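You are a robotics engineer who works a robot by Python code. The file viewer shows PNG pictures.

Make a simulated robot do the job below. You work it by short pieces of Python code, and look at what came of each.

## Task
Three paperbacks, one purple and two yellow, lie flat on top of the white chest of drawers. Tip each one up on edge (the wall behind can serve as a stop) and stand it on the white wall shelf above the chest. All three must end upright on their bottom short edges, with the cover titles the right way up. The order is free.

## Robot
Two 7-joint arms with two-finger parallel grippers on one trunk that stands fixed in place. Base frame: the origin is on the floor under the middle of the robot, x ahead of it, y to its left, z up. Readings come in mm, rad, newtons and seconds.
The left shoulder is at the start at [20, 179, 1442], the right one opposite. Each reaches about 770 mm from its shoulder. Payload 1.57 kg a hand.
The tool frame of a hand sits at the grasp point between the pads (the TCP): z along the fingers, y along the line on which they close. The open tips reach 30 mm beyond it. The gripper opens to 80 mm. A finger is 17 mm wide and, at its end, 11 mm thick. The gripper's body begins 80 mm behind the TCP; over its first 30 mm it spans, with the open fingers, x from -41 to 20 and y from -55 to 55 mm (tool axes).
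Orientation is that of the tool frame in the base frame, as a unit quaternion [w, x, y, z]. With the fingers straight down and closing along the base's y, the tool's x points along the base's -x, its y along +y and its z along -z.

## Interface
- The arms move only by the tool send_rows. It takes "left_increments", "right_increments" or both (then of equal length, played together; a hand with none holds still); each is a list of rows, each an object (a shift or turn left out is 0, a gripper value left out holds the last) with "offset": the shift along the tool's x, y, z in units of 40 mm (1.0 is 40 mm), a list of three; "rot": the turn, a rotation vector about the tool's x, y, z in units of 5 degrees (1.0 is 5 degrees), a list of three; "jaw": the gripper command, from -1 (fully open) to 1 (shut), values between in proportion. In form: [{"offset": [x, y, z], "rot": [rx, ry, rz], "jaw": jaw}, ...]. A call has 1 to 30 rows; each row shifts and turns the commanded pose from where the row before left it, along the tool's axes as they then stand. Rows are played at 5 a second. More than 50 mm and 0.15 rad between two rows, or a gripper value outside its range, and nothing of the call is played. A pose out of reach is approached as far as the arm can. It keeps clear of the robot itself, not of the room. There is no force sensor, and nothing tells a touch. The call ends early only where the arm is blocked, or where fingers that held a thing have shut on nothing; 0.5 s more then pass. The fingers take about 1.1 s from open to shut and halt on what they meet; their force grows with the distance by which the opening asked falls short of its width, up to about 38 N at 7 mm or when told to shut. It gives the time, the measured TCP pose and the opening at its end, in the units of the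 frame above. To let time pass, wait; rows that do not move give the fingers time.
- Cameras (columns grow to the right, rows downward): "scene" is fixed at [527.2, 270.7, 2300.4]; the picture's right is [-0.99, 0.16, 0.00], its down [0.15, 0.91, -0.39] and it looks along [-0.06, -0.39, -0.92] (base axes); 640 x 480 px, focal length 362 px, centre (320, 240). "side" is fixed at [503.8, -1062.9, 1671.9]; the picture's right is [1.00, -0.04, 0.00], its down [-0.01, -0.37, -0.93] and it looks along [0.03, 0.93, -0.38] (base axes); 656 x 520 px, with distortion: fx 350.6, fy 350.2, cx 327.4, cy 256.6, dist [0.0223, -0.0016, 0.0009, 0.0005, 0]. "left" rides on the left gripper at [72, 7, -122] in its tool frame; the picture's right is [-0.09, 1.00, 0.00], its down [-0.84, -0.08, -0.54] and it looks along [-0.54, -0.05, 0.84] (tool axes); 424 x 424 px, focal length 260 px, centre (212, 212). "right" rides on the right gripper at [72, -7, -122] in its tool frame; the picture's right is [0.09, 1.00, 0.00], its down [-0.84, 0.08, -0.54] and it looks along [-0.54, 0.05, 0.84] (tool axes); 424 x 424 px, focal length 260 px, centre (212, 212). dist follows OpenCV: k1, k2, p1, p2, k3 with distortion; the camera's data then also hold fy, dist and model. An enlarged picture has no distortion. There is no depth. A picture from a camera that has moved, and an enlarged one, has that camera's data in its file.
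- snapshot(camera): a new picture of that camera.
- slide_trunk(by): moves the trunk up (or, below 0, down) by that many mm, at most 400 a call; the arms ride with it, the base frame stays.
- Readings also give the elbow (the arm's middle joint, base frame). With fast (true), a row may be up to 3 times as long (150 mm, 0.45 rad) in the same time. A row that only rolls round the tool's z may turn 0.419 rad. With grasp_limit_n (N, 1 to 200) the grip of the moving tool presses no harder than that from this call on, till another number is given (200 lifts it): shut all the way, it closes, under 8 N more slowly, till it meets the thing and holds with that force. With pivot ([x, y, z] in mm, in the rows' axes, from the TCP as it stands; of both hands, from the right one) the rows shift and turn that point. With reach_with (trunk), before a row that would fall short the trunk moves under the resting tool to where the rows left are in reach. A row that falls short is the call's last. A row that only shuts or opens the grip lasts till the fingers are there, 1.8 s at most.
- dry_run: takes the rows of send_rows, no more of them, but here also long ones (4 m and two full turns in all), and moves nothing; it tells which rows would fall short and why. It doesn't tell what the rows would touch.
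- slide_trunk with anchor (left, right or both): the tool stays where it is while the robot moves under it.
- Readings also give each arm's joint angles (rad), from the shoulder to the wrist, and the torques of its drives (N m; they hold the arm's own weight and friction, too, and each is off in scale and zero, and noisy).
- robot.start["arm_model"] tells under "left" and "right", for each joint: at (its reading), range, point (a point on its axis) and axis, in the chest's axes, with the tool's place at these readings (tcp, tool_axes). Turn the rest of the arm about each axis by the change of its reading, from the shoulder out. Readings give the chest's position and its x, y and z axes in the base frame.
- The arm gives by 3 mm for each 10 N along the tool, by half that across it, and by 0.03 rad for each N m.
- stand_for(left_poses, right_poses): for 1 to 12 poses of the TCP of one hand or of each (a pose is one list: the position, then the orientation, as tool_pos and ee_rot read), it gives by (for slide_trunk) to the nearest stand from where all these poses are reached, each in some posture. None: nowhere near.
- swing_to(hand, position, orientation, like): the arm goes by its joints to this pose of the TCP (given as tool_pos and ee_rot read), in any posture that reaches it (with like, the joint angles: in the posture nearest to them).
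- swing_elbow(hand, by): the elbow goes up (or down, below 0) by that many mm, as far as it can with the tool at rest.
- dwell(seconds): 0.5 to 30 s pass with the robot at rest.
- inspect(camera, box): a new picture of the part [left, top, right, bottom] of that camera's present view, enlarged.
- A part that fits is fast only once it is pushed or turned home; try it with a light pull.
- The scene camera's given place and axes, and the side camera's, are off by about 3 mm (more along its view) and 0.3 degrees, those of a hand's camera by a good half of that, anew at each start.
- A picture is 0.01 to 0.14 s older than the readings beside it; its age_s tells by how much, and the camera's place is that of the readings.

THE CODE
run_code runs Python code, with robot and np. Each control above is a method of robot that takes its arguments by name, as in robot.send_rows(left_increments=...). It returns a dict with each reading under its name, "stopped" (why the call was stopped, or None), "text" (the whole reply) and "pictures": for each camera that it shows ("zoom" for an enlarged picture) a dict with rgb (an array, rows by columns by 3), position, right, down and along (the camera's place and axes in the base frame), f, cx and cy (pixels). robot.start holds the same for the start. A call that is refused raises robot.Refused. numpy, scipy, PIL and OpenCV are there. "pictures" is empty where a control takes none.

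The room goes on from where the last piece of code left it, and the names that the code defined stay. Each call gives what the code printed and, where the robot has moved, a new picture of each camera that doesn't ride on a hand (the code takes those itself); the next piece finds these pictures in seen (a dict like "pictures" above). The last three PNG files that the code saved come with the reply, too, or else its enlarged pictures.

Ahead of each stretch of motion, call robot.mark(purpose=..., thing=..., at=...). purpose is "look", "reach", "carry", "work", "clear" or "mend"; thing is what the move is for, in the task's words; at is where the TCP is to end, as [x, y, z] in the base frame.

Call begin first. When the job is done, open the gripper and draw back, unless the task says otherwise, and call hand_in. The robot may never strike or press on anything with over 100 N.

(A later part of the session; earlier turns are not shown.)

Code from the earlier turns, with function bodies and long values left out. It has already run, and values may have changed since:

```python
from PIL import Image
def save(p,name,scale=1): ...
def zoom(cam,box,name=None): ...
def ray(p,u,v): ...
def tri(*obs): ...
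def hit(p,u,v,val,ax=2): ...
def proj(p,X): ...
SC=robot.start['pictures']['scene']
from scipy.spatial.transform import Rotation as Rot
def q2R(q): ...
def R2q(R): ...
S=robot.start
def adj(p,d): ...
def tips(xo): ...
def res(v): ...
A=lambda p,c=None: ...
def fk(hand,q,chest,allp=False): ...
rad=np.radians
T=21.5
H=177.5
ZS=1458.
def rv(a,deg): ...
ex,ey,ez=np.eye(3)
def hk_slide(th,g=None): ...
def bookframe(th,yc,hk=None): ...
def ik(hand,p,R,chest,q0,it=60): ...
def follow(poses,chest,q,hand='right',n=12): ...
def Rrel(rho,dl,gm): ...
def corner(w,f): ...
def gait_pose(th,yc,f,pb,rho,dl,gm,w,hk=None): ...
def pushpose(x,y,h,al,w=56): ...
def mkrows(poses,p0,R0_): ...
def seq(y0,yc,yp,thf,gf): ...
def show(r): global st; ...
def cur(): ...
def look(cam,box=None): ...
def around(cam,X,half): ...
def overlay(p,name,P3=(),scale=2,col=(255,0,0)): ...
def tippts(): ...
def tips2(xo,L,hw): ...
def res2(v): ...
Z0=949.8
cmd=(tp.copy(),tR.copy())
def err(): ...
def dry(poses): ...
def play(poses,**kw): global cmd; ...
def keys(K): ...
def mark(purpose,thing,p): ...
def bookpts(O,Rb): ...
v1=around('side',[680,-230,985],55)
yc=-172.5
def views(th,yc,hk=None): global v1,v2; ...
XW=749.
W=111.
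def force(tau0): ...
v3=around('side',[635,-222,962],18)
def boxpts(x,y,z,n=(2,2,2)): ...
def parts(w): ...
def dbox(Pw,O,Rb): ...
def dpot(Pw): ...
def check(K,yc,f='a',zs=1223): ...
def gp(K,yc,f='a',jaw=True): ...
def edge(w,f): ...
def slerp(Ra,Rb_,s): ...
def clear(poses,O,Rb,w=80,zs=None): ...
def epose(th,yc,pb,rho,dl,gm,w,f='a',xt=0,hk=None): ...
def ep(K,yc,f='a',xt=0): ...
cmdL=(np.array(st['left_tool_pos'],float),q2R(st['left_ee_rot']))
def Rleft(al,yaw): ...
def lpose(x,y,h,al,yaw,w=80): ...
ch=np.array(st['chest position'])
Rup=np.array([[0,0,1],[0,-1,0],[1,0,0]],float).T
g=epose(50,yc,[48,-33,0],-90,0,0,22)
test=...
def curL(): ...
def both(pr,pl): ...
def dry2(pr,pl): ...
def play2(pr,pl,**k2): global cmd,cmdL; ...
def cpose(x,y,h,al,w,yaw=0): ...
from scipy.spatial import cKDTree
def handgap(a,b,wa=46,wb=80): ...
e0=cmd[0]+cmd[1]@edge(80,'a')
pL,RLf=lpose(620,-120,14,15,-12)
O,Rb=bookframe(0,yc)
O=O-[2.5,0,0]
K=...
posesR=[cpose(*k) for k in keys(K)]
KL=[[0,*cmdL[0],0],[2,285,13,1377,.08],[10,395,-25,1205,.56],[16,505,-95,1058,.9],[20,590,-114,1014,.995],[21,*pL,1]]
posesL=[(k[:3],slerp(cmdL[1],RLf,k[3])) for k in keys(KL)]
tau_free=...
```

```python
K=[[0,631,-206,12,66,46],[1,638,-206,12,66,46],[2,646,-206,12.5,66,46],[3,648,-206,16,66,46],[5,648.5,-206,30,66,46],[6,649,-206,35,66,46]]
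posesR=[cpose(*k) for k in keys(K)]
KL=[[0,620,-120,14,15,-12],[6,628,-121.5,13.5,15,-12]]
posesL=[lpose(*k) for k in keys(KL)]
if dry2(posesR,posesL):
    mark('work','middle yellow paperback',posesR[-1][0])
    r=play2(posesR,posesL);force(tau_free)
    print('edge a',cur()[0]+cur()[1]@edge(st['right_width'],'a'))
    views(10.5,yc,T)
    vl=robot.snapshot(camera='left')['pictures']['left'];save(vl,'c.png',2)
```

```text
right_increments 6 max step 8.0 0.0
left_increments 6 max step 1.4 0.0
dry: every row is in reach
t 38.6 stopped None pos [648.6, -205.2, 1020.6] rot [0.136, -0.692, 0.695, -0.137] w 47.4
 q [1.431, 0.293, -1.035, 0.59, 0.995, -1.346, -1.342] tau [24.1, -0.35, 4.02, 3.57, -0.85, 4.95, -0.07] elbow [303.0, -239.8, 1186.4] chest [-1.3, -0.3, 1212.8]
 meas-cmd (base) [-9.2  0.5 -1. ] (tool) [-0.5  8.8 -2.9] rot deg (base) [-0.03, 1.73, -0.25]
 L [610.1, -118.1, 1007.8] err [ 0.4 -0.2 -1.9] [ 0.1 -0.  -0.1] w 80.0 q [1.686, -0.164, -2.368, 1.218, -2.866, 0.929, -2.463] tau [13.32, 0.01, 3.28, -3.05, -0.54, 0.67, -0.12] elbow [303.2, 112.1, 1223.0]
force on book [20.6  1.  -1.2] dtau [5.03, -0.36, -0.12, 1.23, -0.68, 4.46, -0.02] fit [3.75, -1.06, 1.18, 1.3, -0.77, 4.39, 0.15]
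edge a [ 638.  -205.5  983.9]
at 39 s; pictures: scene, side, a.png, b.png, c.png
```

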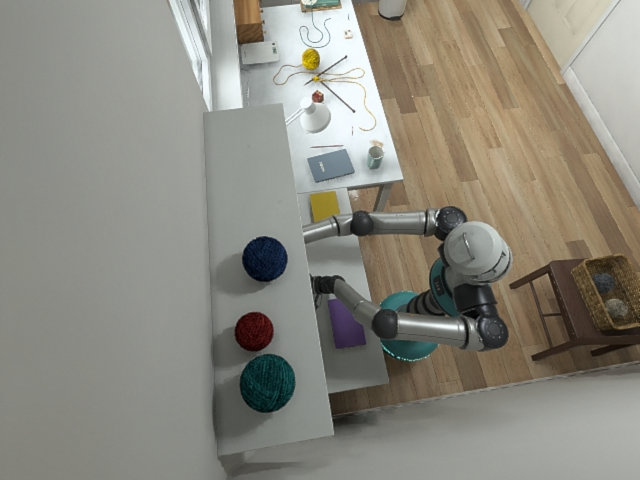

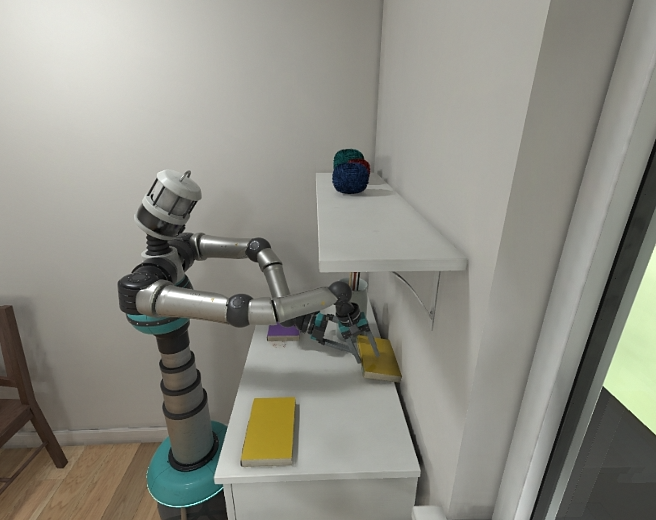

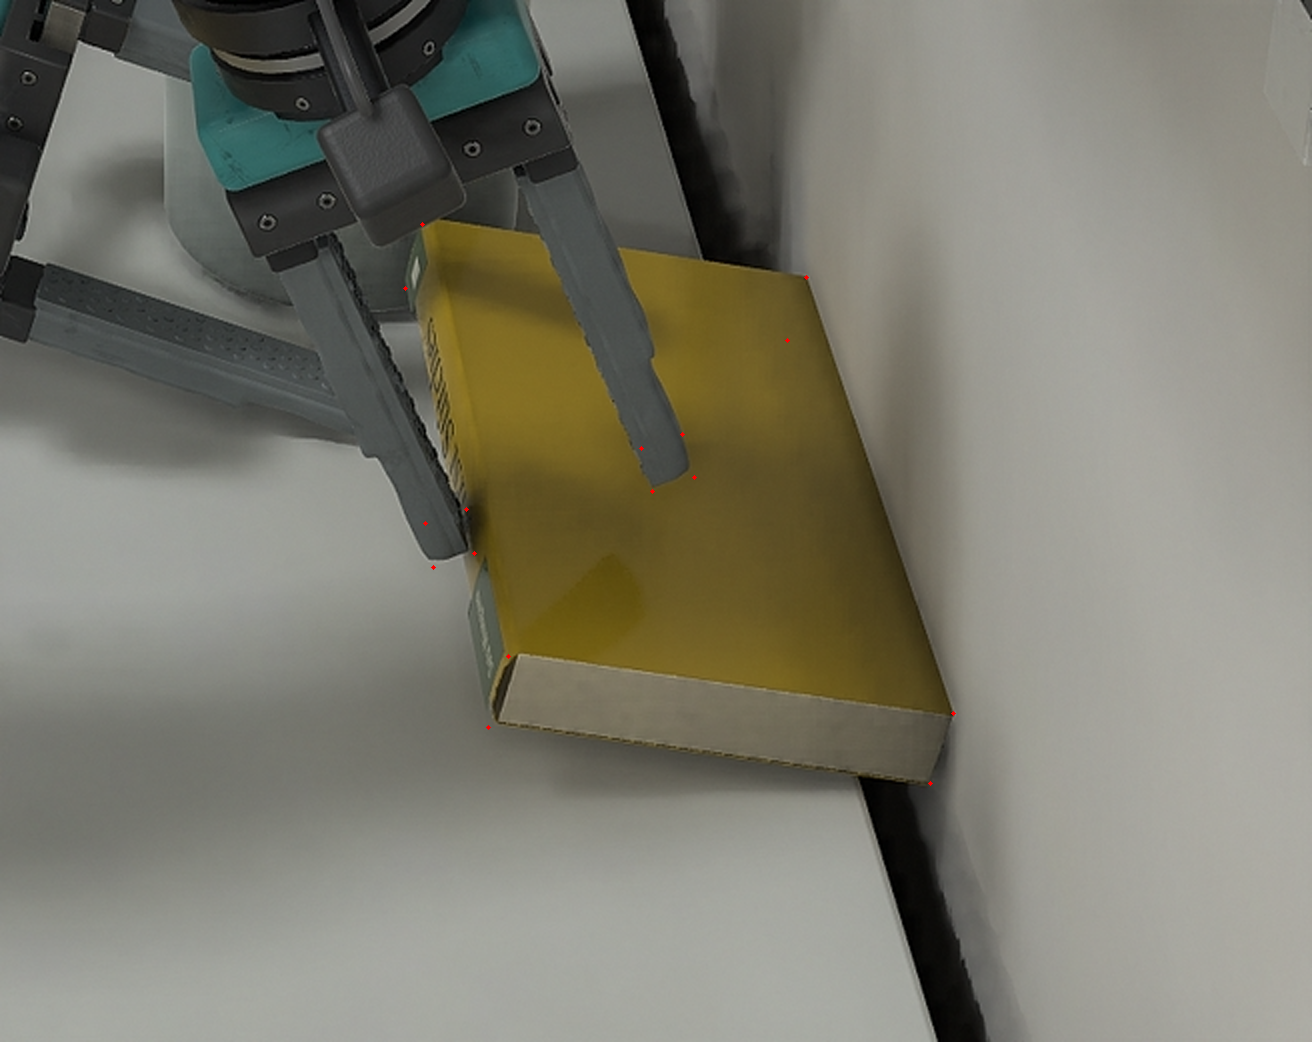

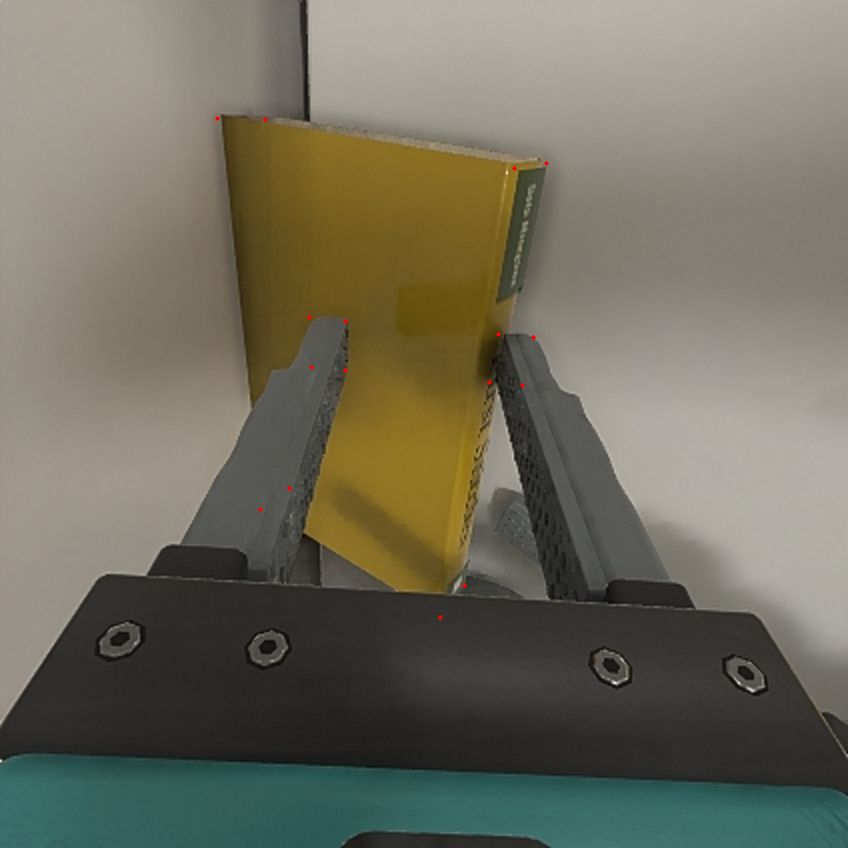

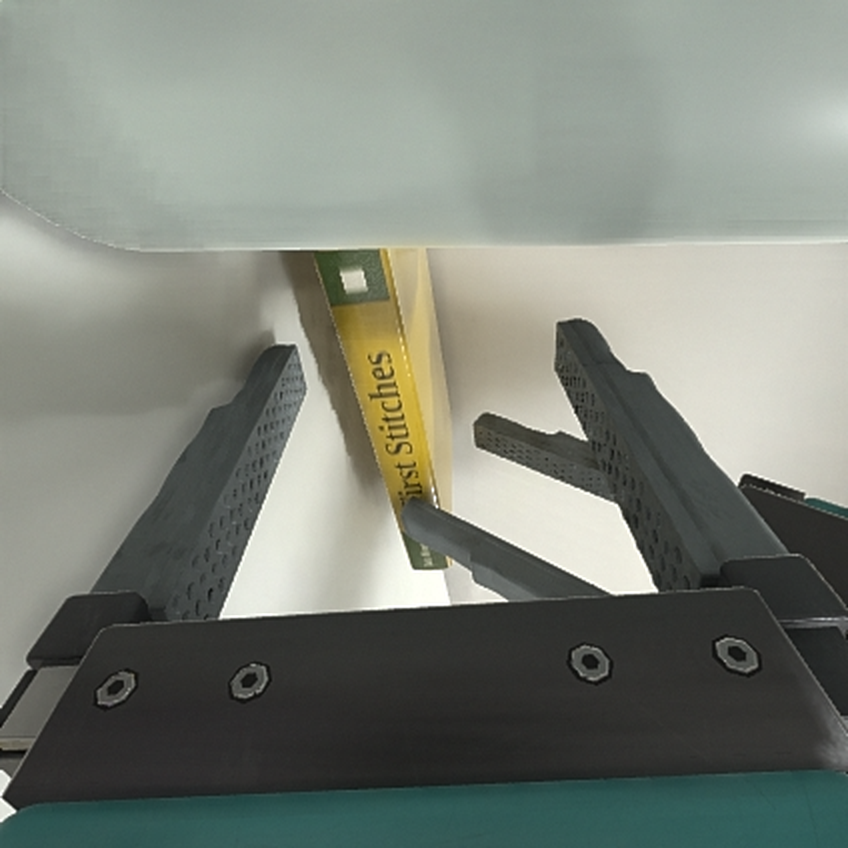

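```python
def prop_theta(x,h,al=15):
    # book angle at which it rests on the left finger (tip at x,h)
    for th in np.arange(0,60,.25):
        O,Rb=bookframe(th,0)
        if (np.array([x,0,Z0+h])-O)@Rb[:,2]<=0 and O[2]>=Z0+h+(x-O[0])*np.tan(rad(al)): return th
def reseat(yr,yl,yawl,yg):
    t=np.tan(rad(yawl))
    KL=[[0,628,yl,13.5,15,yawl],[1,636,yl+8*t,14,15,yawl],[3,656,yl+28*t,15,15,yawl],[4,657,yl+28*t,17,15,yawl],[5,657,yl+28*t,17.5,15,yawl],[9,660,yl+28*t,30,15,yawl],[11,661,yl+28*t,33,15,yawl],[16,661,yl+28*t,33,15,yawl]]
    K=[[0,649,yr,35,66,46],[3,649,yr,35,66,46],[4,643,yr,35,65,46],[5,632,yr,34,61,46],[7,624,(yr+yg)/2,32,50,46],[10,624,yg,27,41,46],[12,638,yg,21,40,46],[15,668,yg,13,40,46],[16,672,yg,12.5,40,46]]
    return [cpose(*k) for k in keys(K)],[lpose(*k) for k in keys(KL)],keys(KL)
posesR,posesL,kl=reseat(-206,-121.5,-12,-213)
for a,b,k in list(zip(posesR,posesL,kl))[3:]:
    th=prop_theta(k[0],k[2]);print('th',th,'gap %.0f'%handgap(a,b),end=' ');clear([a],*bookframe(th,yc))
if dry2(posesR,posesL):
    mark('work','middle yellow paperback',posesR[-1][0])
    r=play2(posesR,posesL)
    print('edge a',cur()[0]+cur()[1]@edge(st['right_width'],'a'))
    views(th,yc)
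    vl=robot.snapshot(camera='left')['pictures']['left'];save(vl,'c.png',2)
```

```text
th 13.75 gap 19 [ 651.2 -205.7 1021.7] table a  30 b  54 body 121 cam 167 |book a -3.8 b 21.0 body101.7 cam136.2 wall  54 pot  66 reach 543
th 14.25 gap 18 [ 637.6 -205.7 1021.2] table a  29 b  56 body 115 cam 162 |book a  6.6 b 19.2 body106.0 cam140.2 wall  67 pot  74 reach 517
th 15.5 gap 19 [ 628.3 -207.1 1020.6] table a  27 b  59 body 105 cam 154 |book a 11.5 b 18.4 body108.0 cam143.0 wall  76 pot  77 reach 490
th 18.25 gap 21 [ 622.3 -209.2 1019.6] table a  25 b  62 body  96 cam 145 |book a 13.0 b 15.3 body108.4 cam143.5 wall  81 pot  85 reach 469
th 21.5 gap 21 [ 619.8 -210.7 1018. ] table a  23 b  63 body  88 cam 138 |book a 14.7 b 10.5 body107.5 cam142.6 wall  84 pot  91 reach 457
th 23.75 gap 23 [ 617.6 -212.1 1016.1] table a  21 b  63 body  80 cam 131 |book a 18.1 b  6.4 body107.4 cam142.7 wall  86 pot  97 reach 448
th 25.25 gap 26 [ 616.4 -212.7 1013.8] table a  19 b  62 body  75 cam 125 |book a 21.5 b  2.6 body106.3 cam142.4 wall  88 pot  99 reach 443
th 26.25 gap 26 [ 621.  -212.7 1010.9] table a  16 b  59 body  71 cam 121 |book a 22.0 b  0.8 body100.8 cam137.1 wall  83 pot 100 reach 447
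th 26.25 gap 25 [ 629.8 -212.7 1007.7] table a  13 b  56 body  67 cam 118 |book a 18.6 b  2.0 body 92.5 cam128.6 wall  74 pot  99 reach 456
th 26.25 gap 21 [ 640.  -212.7 1004.5] table a   9 b  53 body  64 cam 114 |book a 14.5 b  3.7 body 82.9 cam118.9 wall  64 pot  96 reach 466
th 26.25 gap 22 [ 651.5 -212.7 1001.5] table a   6 b  50 body  61 cam 111 |book a  9.5 b  6.0 body 71.6 cam108.5 wall  53 pot  95 reach 478
th 26.25 gap 23 [ 659.8 -212.7  999.7] table a   5 b  48 body  59 cam 110 |book a  5.6 b  8.1 body 63.8 cam101.4 wall  44 pot  94 reach 486
th 26.25 gap 22 [ 663.8 -212.7  999.2] table a   4 b  48 body  59 cam 109 |book a  4.1 b  9.4 body 60.3 cam 98.3 wall  40 pot  93 reach 490
right_increments 16 max step 13.6 5.65
left_increments 16 max step 12.1 0.0
dry: every row is in reach
t 42.2 stopped None pos [663.6, -213.9, 998.4] rot [-0.297, 0.643, -0.64, 0.297] w 44.8
 q [1.121, 0.593, -1.031, 1.225, 0.656, -0.942, -0.939] tau [17.62, 0.96, 5.58, 2.52, -0.32, 0.69, -0.06] elbow [254.2, -321.7, 1115.1] chest [1.7, -0.1, 1212.2]
 meas-cmd (base) [-0.2 -1.2 -0.8] (tool) [1.2 0.7 0.4] rot deg (base) [-0.1, 0.31, 0.22]
 L [643.9, -122.4, 1027.4] err [ 1.2  1.5 -1.8] [ 0.   0.1 -0.2] w 80.0 q [1.676, -0.206, -2.368, 1.028, -2.793, 0.784, -2.541] tau [14.85, 0.95, 3.23, -4.2, -0.76, 1.04, -0.11] elbow [302.7, 101.3, 1220.0]
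edge a [ 672.  -214.2  961.9]
at 42 s; pictures: scene, side, a.png, b.png, c.png
```

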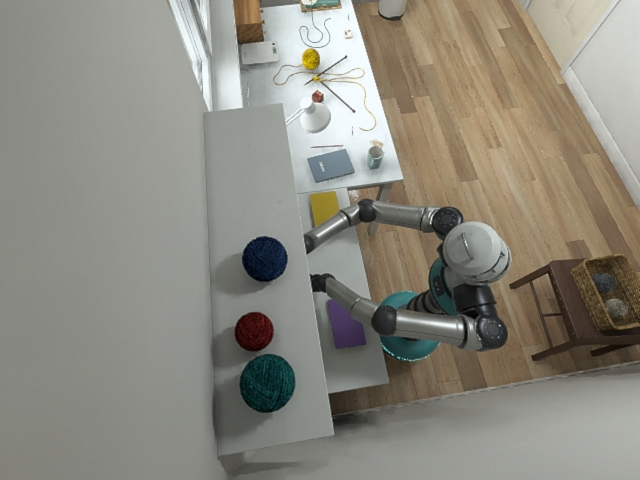

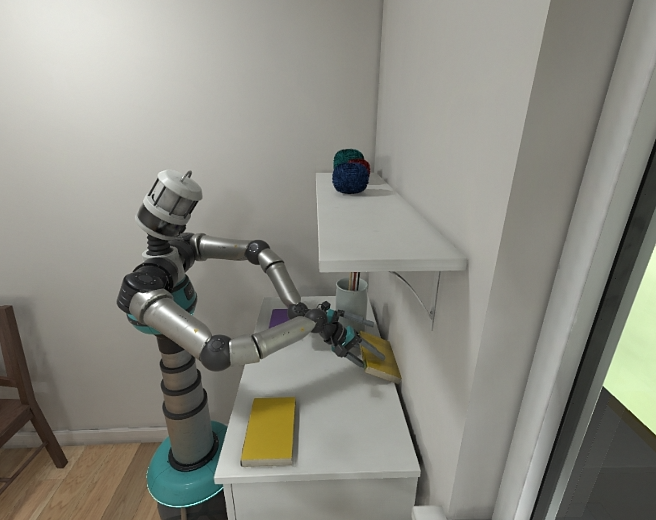

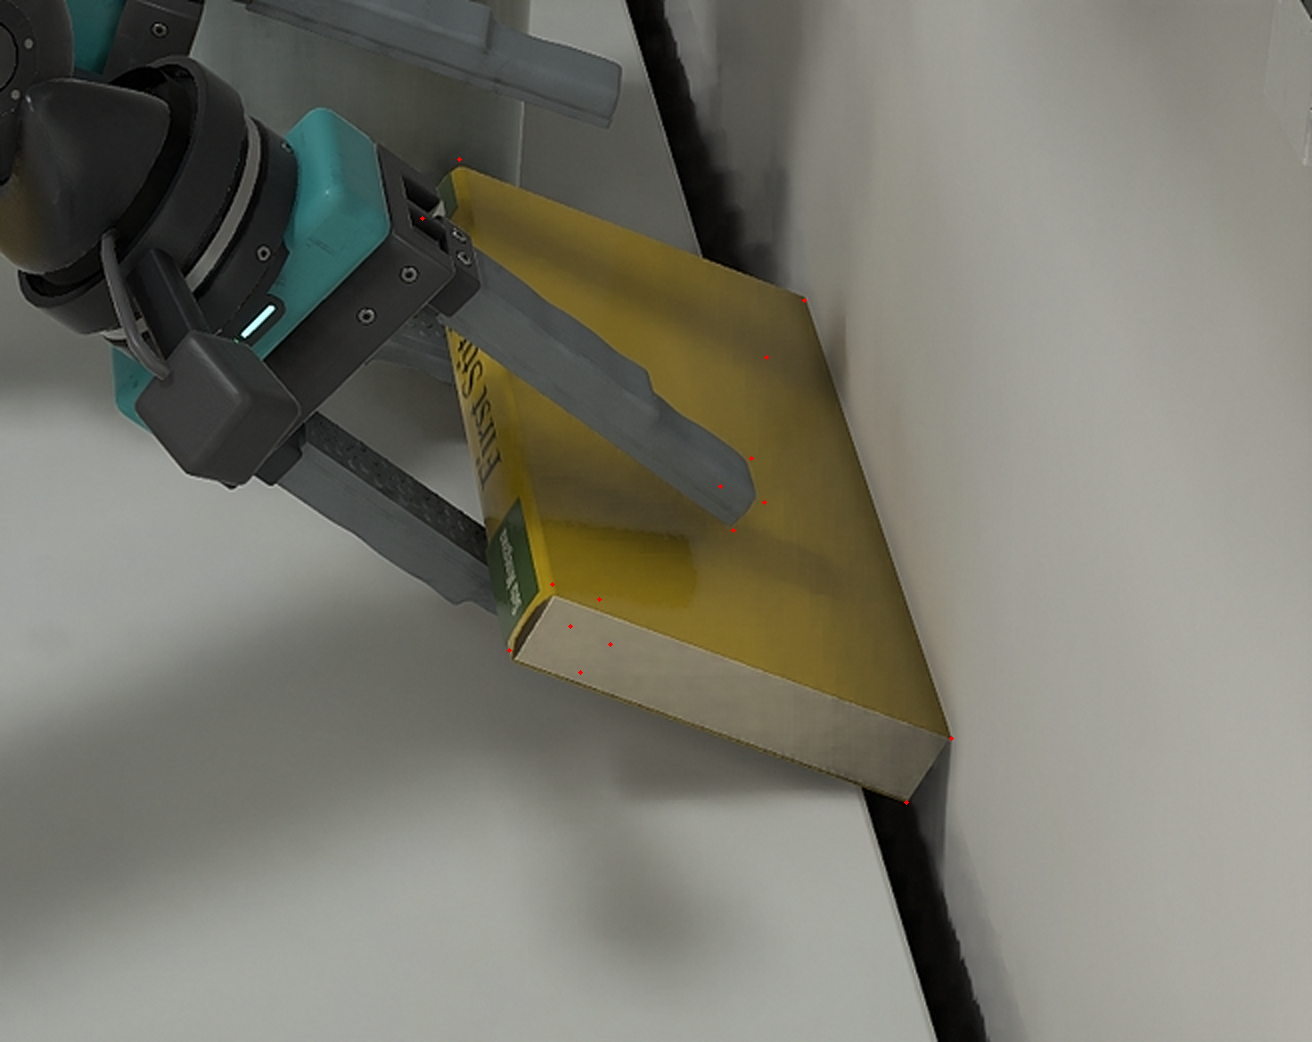

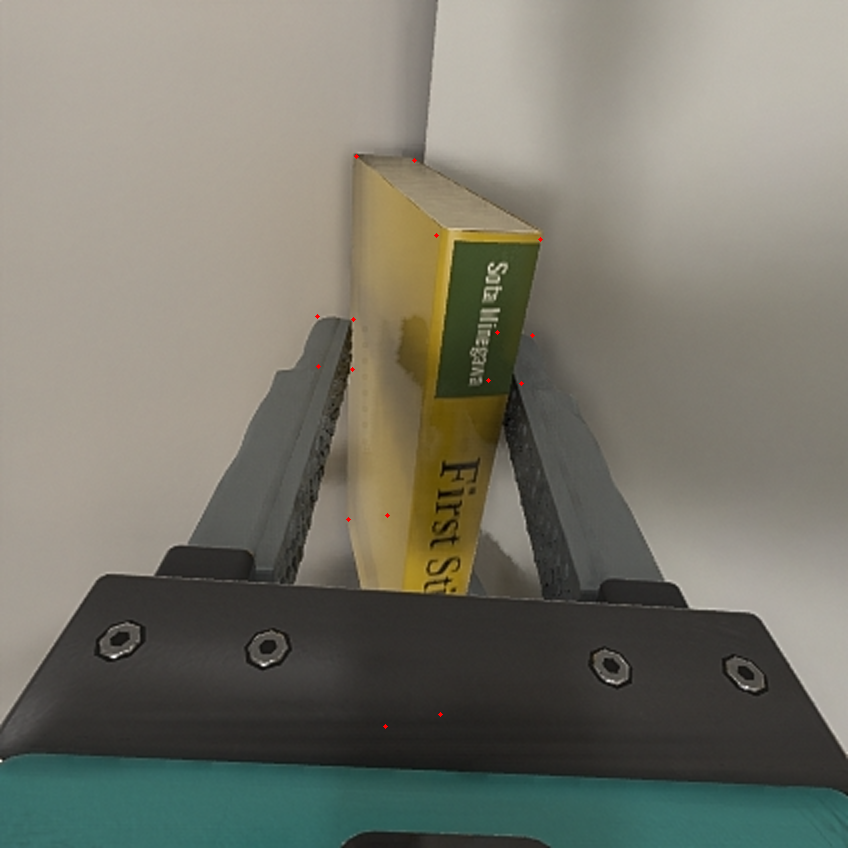

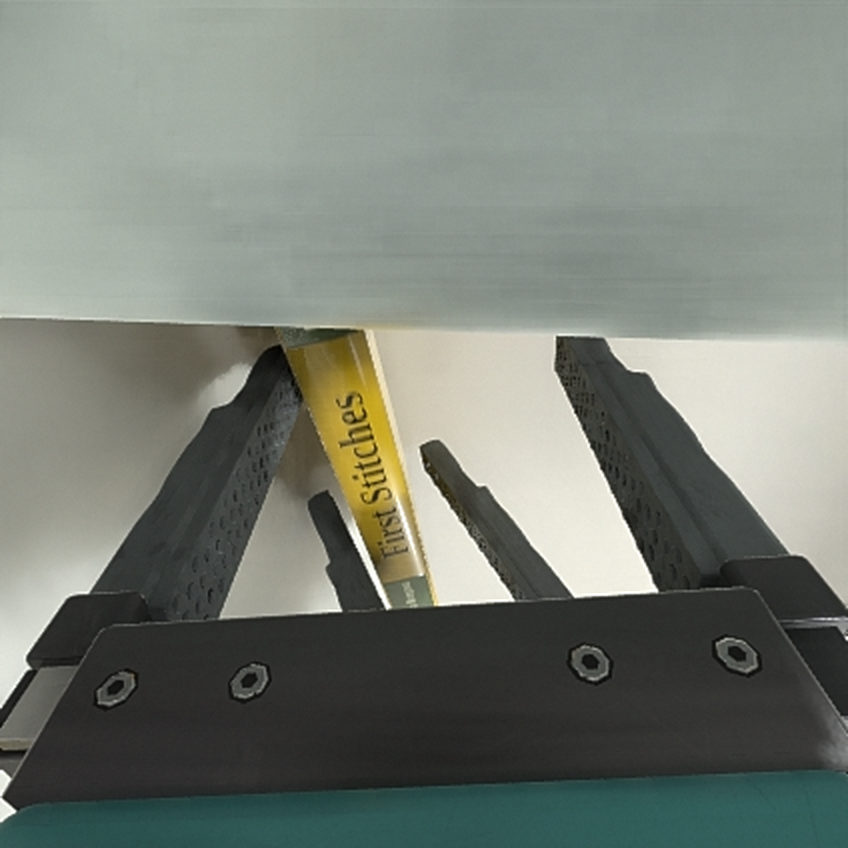

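```python
def tipup(yc,yg,yl,yawl,thf,park):
    O,Rb=bookframe(25,yc);pb=Rb.T@(cmd[0]+cmd[1]@edge(46,'a')-O)
    K=[[0,25,*pb,-90,15,0,46],[1,27,43,yg-yc,-10.5,-90,13.3,0,46],[4,38,46,yg-yc,-4.8,-90,6,0,46],[8,thf-1,49,yg-yc,0,-90,0,0,44],[9,thf,49,yg-yc,0,-90,0,0,33],[10,thf,49,yg-yc,0,-90,0,0,21.5]]
    pr=ep(keys(K),yc);pr[-1]=pr[-1][:2]+(10,);pr.append(pr[-1][:2]+(0,))
    t=np.tan(rad(yawl))
    KL=[[0,661,yl+28*t,33,15,yawl],[2,659,yl+26*t,32,15,yawl],[5,620,yl-8*t,36,15,yawl],[9,*park,15,yawl],[11,*park,15,yawl]]
    return pr,[lpose(*k) for k in keys(KL)]
posesR,posesL=tipup(yc,-213,-121.5,-12,54,(575,-106,45))
print('pot',min(dpot((np.vstack(list(parts(80).values()))*[1,-1,1])@R.T+p) for p,R in posesL),'hand gap',min(handgap(a,b) for a,b in zip(posesR,posesL)))
if dry2(posesR,posesL):
    mark('work','middle yellow paperback',posesR[-1][0])
    r=play2(posesR,posesL)
    views(54,yc)
    vl=robot.snapshot(camera='left')['pictures']['left'];save(vl,'c.png',2)
```

```text
pot 10.07538294140938 hand gap 22.20850455071762
right_increments 11 max step 7.1 2.54
left_increments 11 max step 16.0 0.0
dry: every row is in reach
t 45.7 stopped None pos [685.9, -212.7, 1027.8] rot [-0.221, 0.672, -0.671, 0.222] w 21.5
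 q [1.356, 0.37, -1.014, 0.74, 0.897, -1.117, -1.269] tau [17.56, 1.64, 3.17, 1.88, -0.27, -0.15, -0.07] elbow [296.8, -263.9, 1167.7] chest [1.6, 0.1, 1212.2]
 meas-cmd (base) [-0.3  0.   1.5] (tool) [-0.  -0.6 -1.4] rot deg (base) [-0.1, -0.51, 0.05]
 L [556.6, -102.8, 1041.4] err [-0.1 -0.4  0.2] [-0.   0.1 -0.1] w 80.0 q [1.854, -0.084, -2.339, 1.6, -2.833, 1.133, -2.414] tau [13.0, 2.68, 3.95, -2.39, -0.57, 0.91, -0.07] elbow [302.6, 138.5, 1274.9]
at 46 s; pictures: scene, side, a.png, b.png, c.png
```

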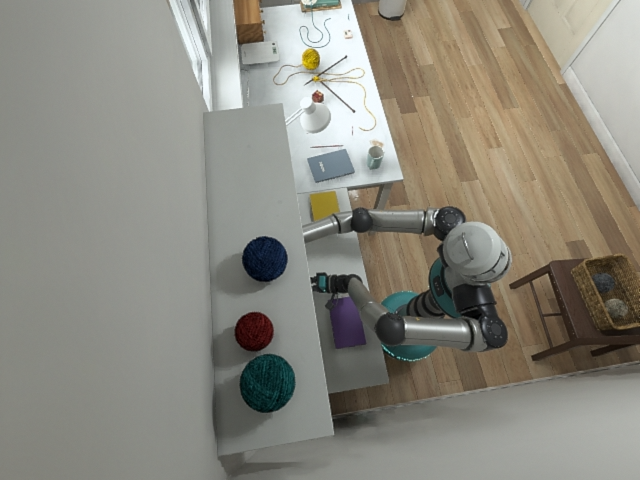

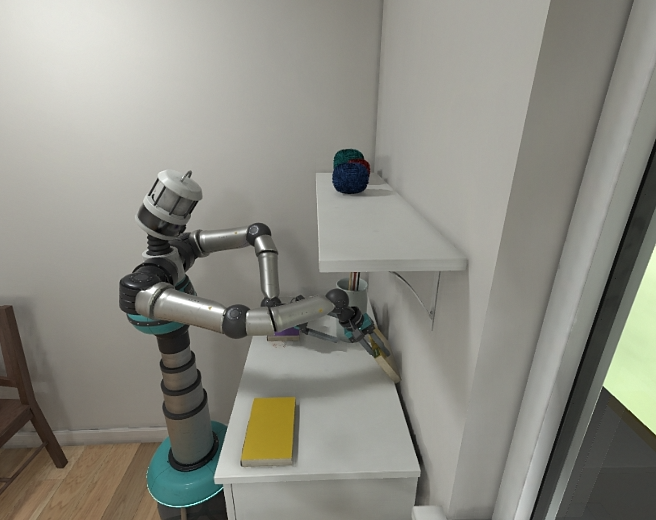

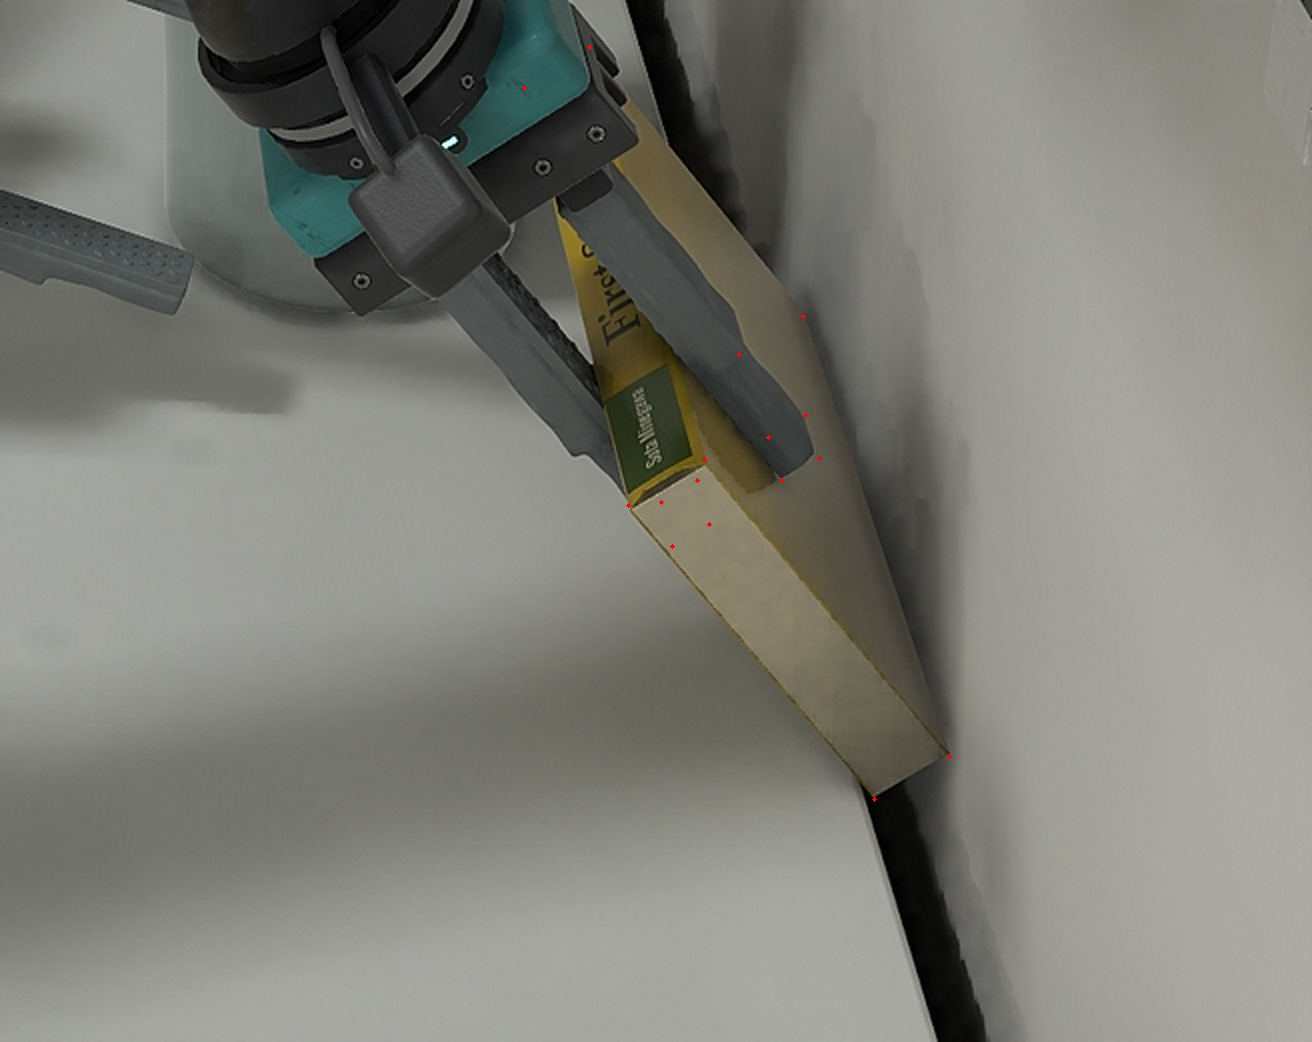

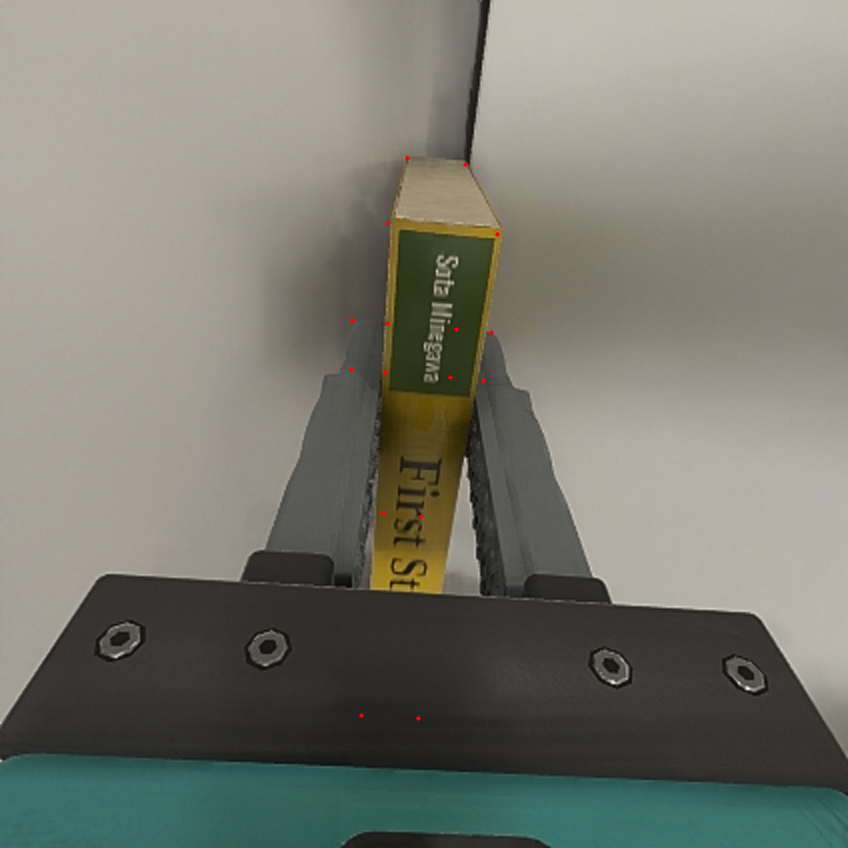

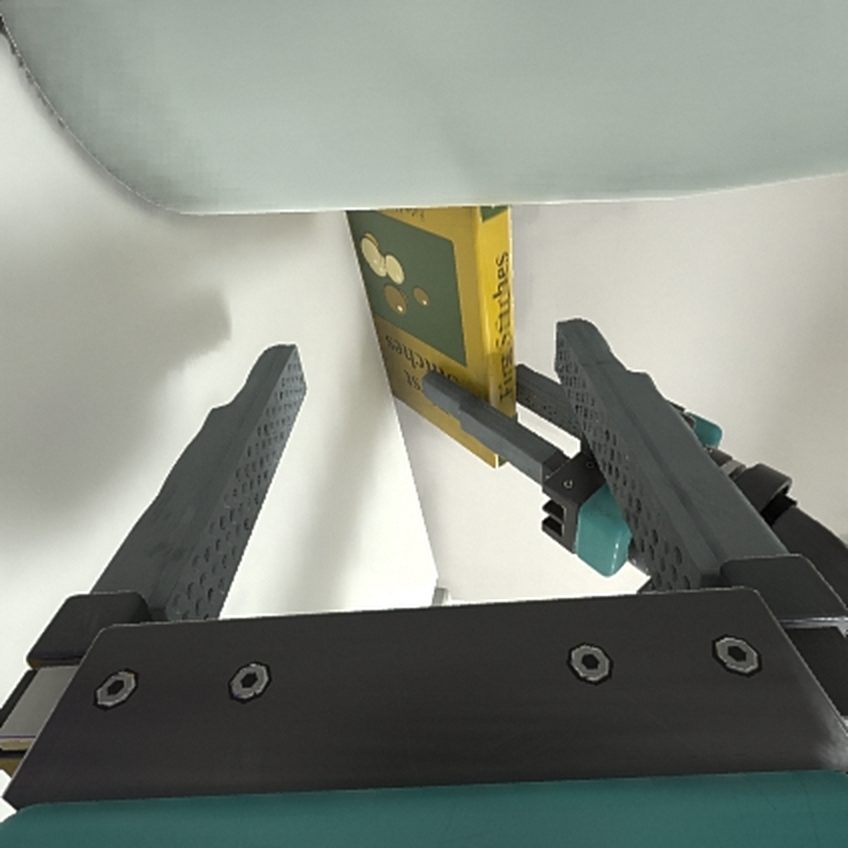

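```python
def held(yc,th):
    O,Rb=bookframe(th,yc);p,R=cmd
    return (boxpts((0,W),(-H/2,H/2),(0,T),(8,12,2))@Rb.T+O-p)@R
def seg(Pw,a,b):
    a=np.array(a,float);b=np.array(b,float);s=np.clip((Pw-a)@(b-a)/((b-a)@(b-a)),0,1);return np.linalg.norm(Pw-a-s[:,None]*(b-a),axis=1).min()
def daabb(Pw,lo,hi):
    d=np.maximum(np.array(lo)-Pw,Pw-np.array(hi));return (np.linalg.norm(np.maximum(d,0),axis=1)+np.minimum(d.max(1),0)).min()
standing=[]
def room(poses,HB=None,w=22,verbose=True):
    pl,Rl=cmdL;LP=(np.vstack(list(parts(80).values()))*[1,-1,1])@Rl.T+pl;tr=cKDTree(LP);out=[]
    for t in poses:
        p,R=t[0],t[1];w=max(t[2],22) if len(t)>2 and t[2] is not None else w
        Pw=np.vstack(list(parts(w).values())+([HB] if HB is not None else []))@R.T+p
        o=[daabb(Pw,[509,-551,1432],[749,348,1458]),dpot(Pw),XW-Pw[:,0].max(),min(tr.query(Pw)[0].min(),seg(Pw,st['left_elbow'],pl-210*Rl[:,2])-48),seg(Pw,[610,-442,1430],[747,-442,1250])-20,np.linalg.norm(Pw-[606,-41,1502],axis=1).min()-58,min([daabb(Pw,*b) for b in standing]+[999]),np.linalg.norm(p-210*R[:,2]-[20,-179,st['chest position'][2]])]
        out.append(o)
        if verbose: print(p,'shelf%5.0f pot%5.0f wall%5.0f left%5.0f bracket%5.0f yarn%5.0f books%5.0f reach%5.0f'%tuple(o))
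    print('min: shelf%5.0f pot%5.0f wall%5.0f left%5.0f bracket%5.0f yarn%5.0f books%5.0f reach%5.0f'%tuple(np.min(out,0)))
HB=held(yc,54);print(HB.min(0),HB.max(0))
def carry(yp,HB,xp=578):
    p0,R0_=cmd;zb=ZS-HB[:,0].min();y0=p0[1];ym=min(-315,y0-40)
    K=[[0,*p0,0],[2,p0[0]-14,y0-7,p0[2]+25,0],[6,612,.25*y0+.75*ym,1135,.1],[11,468,ym,1255,.38],[15,388,ym+8,1390,.67],[19,372,(ym+yp)/2,zb-40,.92],[21,392,.25*ym+.75*yp,zb+14,.99],[23,455,yp-8,zb+26,1],[26,xp-18,yp,zb+20,1],[28,xp,yp,zb+11,1]]
    return [(k[:3],slerp(R0_,Rup,k[3])) for k in keys(K)]
posesR=carry(-175,HB);room(posesR,HB);dry2(posesR,None)
hc0=look('right',[150,55,290,195])
```

```text
[-128.9  -10.8  -19. ] [48.6 10.8 92. ]
[ 680.4 -214.8 1037.4] shelf  200 pot   25 wall    6 left   55 bracket  174 yarn  255 books  999 reach  538
[ 672.2 -219.7 1051.3] shelf  186 pot   26 wall   14 left   57 bracket  169 yarn  246 books  999 reach  530
[ 661.3 -232.1 1068.7] shelf  169 pot   34 wall   24 left   41 bracket  160 yarn  240 books  999 reach  520
[ 647.3 -253.2 1089.6] shelf  150 pot   54 wall   36 left   30 bracket  148 yarn  238 books  999 reach  506
[ 630.7 -275.  1112.2] shelf  130 pot   66 wall   50 left   36 bracket  139 yarn  240 books  999 reach  491
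[ 612.  -289.4 1135. ] shelf  111 pot   76 wall   66 left   49 bracket  135 yarn  241 books  999 reach  473
[ 588.3 -297.3 1157.2] shelf   98 pot   89 wall   86 left   59 bracket  139 yarn  244 books  999 reach  449
[ 558.5 -304.2 1179.7] shelf  102 pot  108 wall  112 left   70 bracket  149 yarn  249 books  999 reach  419
[ 526.2 -309.9 1203.1] shelf   95 pot  128 wall  141 left   75 bracket  158 yarn  253 books  999 reach  387
[ 494.9 -313.6 1228. ] shelf  102 pot  145 wall  168 left   85 bracket  158 yarn  262 books  999 reach  357
[ 468. -315. 1255.] shelf  113 pot  159 wall  191 left   97 bracket  156 yarn  269 books  999 reach  334
[ 443.6 -314.4 1285.2] shelf  120 pot  172 wall  213 left  112 bracket  151 yarn  275 books  999 reach  317
[ 419.6 -312.8 1318.5] shelf   98 pot  186 wall  234 left  133 bracket  146 yarn  282 books  999 reach  304
[ 399.9 -310.2 1353.8] shelf   67 pot  199 wall  252 left  158 bracket  141 yarn  285 books  999 reach  300
[ 388. -307. 1390.] shelf   32 pot  211 wall  263 left  186 bracket  139 yarn  272 books  999 reach  306
[ 381.7 -298.4 1429.1] shelf   29 pot  220 wall  269 left  215 bracket  150 yarn  249 books  999 reach  320
[ 376.7 -282.5 1470.9] shelf   40 pot  230 wall  275 left  246 bracket  179 yarn  224 books  999 reach  338
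[ 373.2 -263.3 1511.6] shelf   48 pot  243 wall  279 left  278 bracket  207 yarn  201 books  999 reach  359
[ 372. -245. 1547.] shelf   49 pot  257 wall  282 left  300 bracket  225 yarn  183 books  999 reach  380
[ 378.2 -227.2 1579.3] shelf   42 pot  270 wall  277 left  317 bracket  234 yarn  164 books  999 reach  404
[ 392. -210. 1601.] shelf   29 pot  275 wall  265 left  326 bracket  239 yarn  142 books  999 reach  424
[ 419.  -193.9 1609.4] shelf   22 pot  265 wall  238 left  327 bracket  242 yarn  113 books  999 reach  441
[ 455. -183. 1613.] shelf   26 pot  253 wall  202 left  332 bracket  242 yarn   86 books  999 reach  460
[ 493.8 -178.9 1612. ] shelf   25 pot  242 wall  163 left  342 bracket  239 yarn   71 books  999 reach  479
[ 534.  -176.  1609.8] shelf   23 pot  236 wall  123 left  356 bracket  240 yarn   66 books  999 reach  500
[ 560. -175. 1607.] shelf   20 pot  233 wall   97 left  366 bracket  241 yarn   66 books  999 reach  515
[ 572.4 -175.  1603.1] shelf   16 pot  230 wall   85 left  366 bracket  240 yarn   65 books  999 reach  520
[ 578. -175. 1598.] shelf   11 pot  225 wall   79 left  363 bracket  239 yarn   65 books  999 reach  520
min: shelf   11 pot   25 wall    6 left   30 bracket  135 yarn   65 books  999 reach  300
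right_increments 28 max step 45.1 7.71
dry: every row is in reach
at 46 s; pictures: scene, side, 125_zoom.png
```

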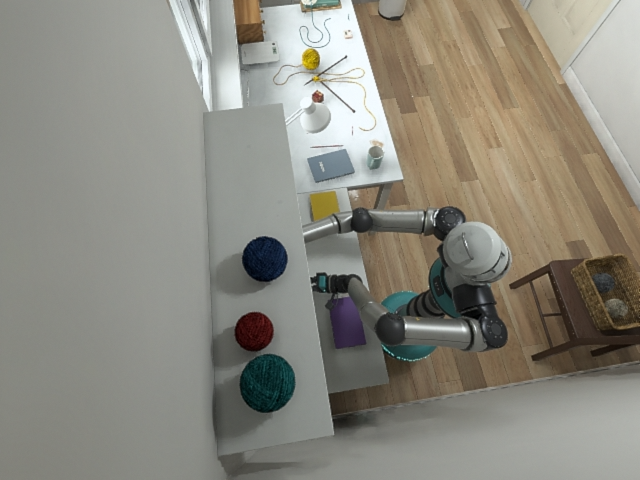

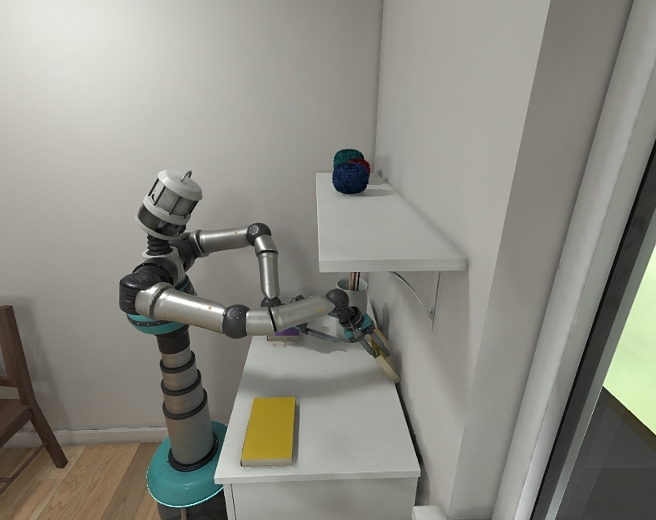

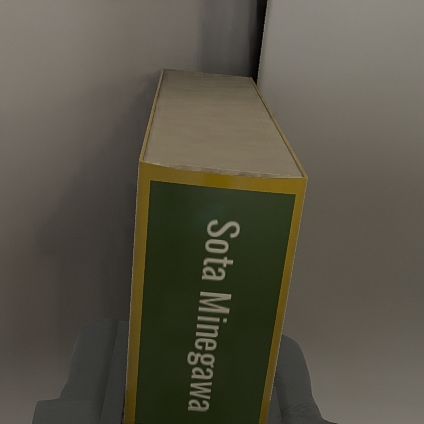

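```python
mark('carry','middle yellow paperback',[578,-175,ZS-HB[:,0].min()])
r=play2(posesR[:21],None)
rest=posesR[21:]
def heldcorners():
    p,R=cur();lo,hi=HB.min(0),HB.max(0);return boxpts((lo[0],hi[0]),(lo[1],hi[1]),(lo[2],hi[2]))@R.T+p
def heldviews():
    global hc1,v1,v3
    hc1=look('right',[150,55,290,195]);Image.fromarray(np.hstack([hc0['rgb'],hc1['rgb']]).astype(np.uint8)).save('b.png')
    C=heldcorners()
    v1=around('side',C.mean(0),65);overlay(v1,'a.png',C)
    v3=around('scene',C.mean(0),60);overlay(v3,'c.png',C)
heldviews()
```

```text
t 50.5 stopped None pos [392.3, -209.3, 1602.4] rot [-0.002, 0.71, -0.004, 0.704] w 21.5
 q [2.257, 0.707, -0.833, 1.634, 0.948, -1.672, -2.484] tau [9.84, -2.81, 3.42, -1.86, -0.62, 1.5, -0.1] elbow [189.0, -351.4, 1378.1] chest [1.8, -0.1, 1212.7]
 meas-cmd (base) [0.3 0.7 1.5] (tool) [ 1.4 -0.7  0.3] rot deg (base) [-0.34, 0.06, 0.26]
at 50 s; pictures: scene, side, b.png, a.png, c.png
```

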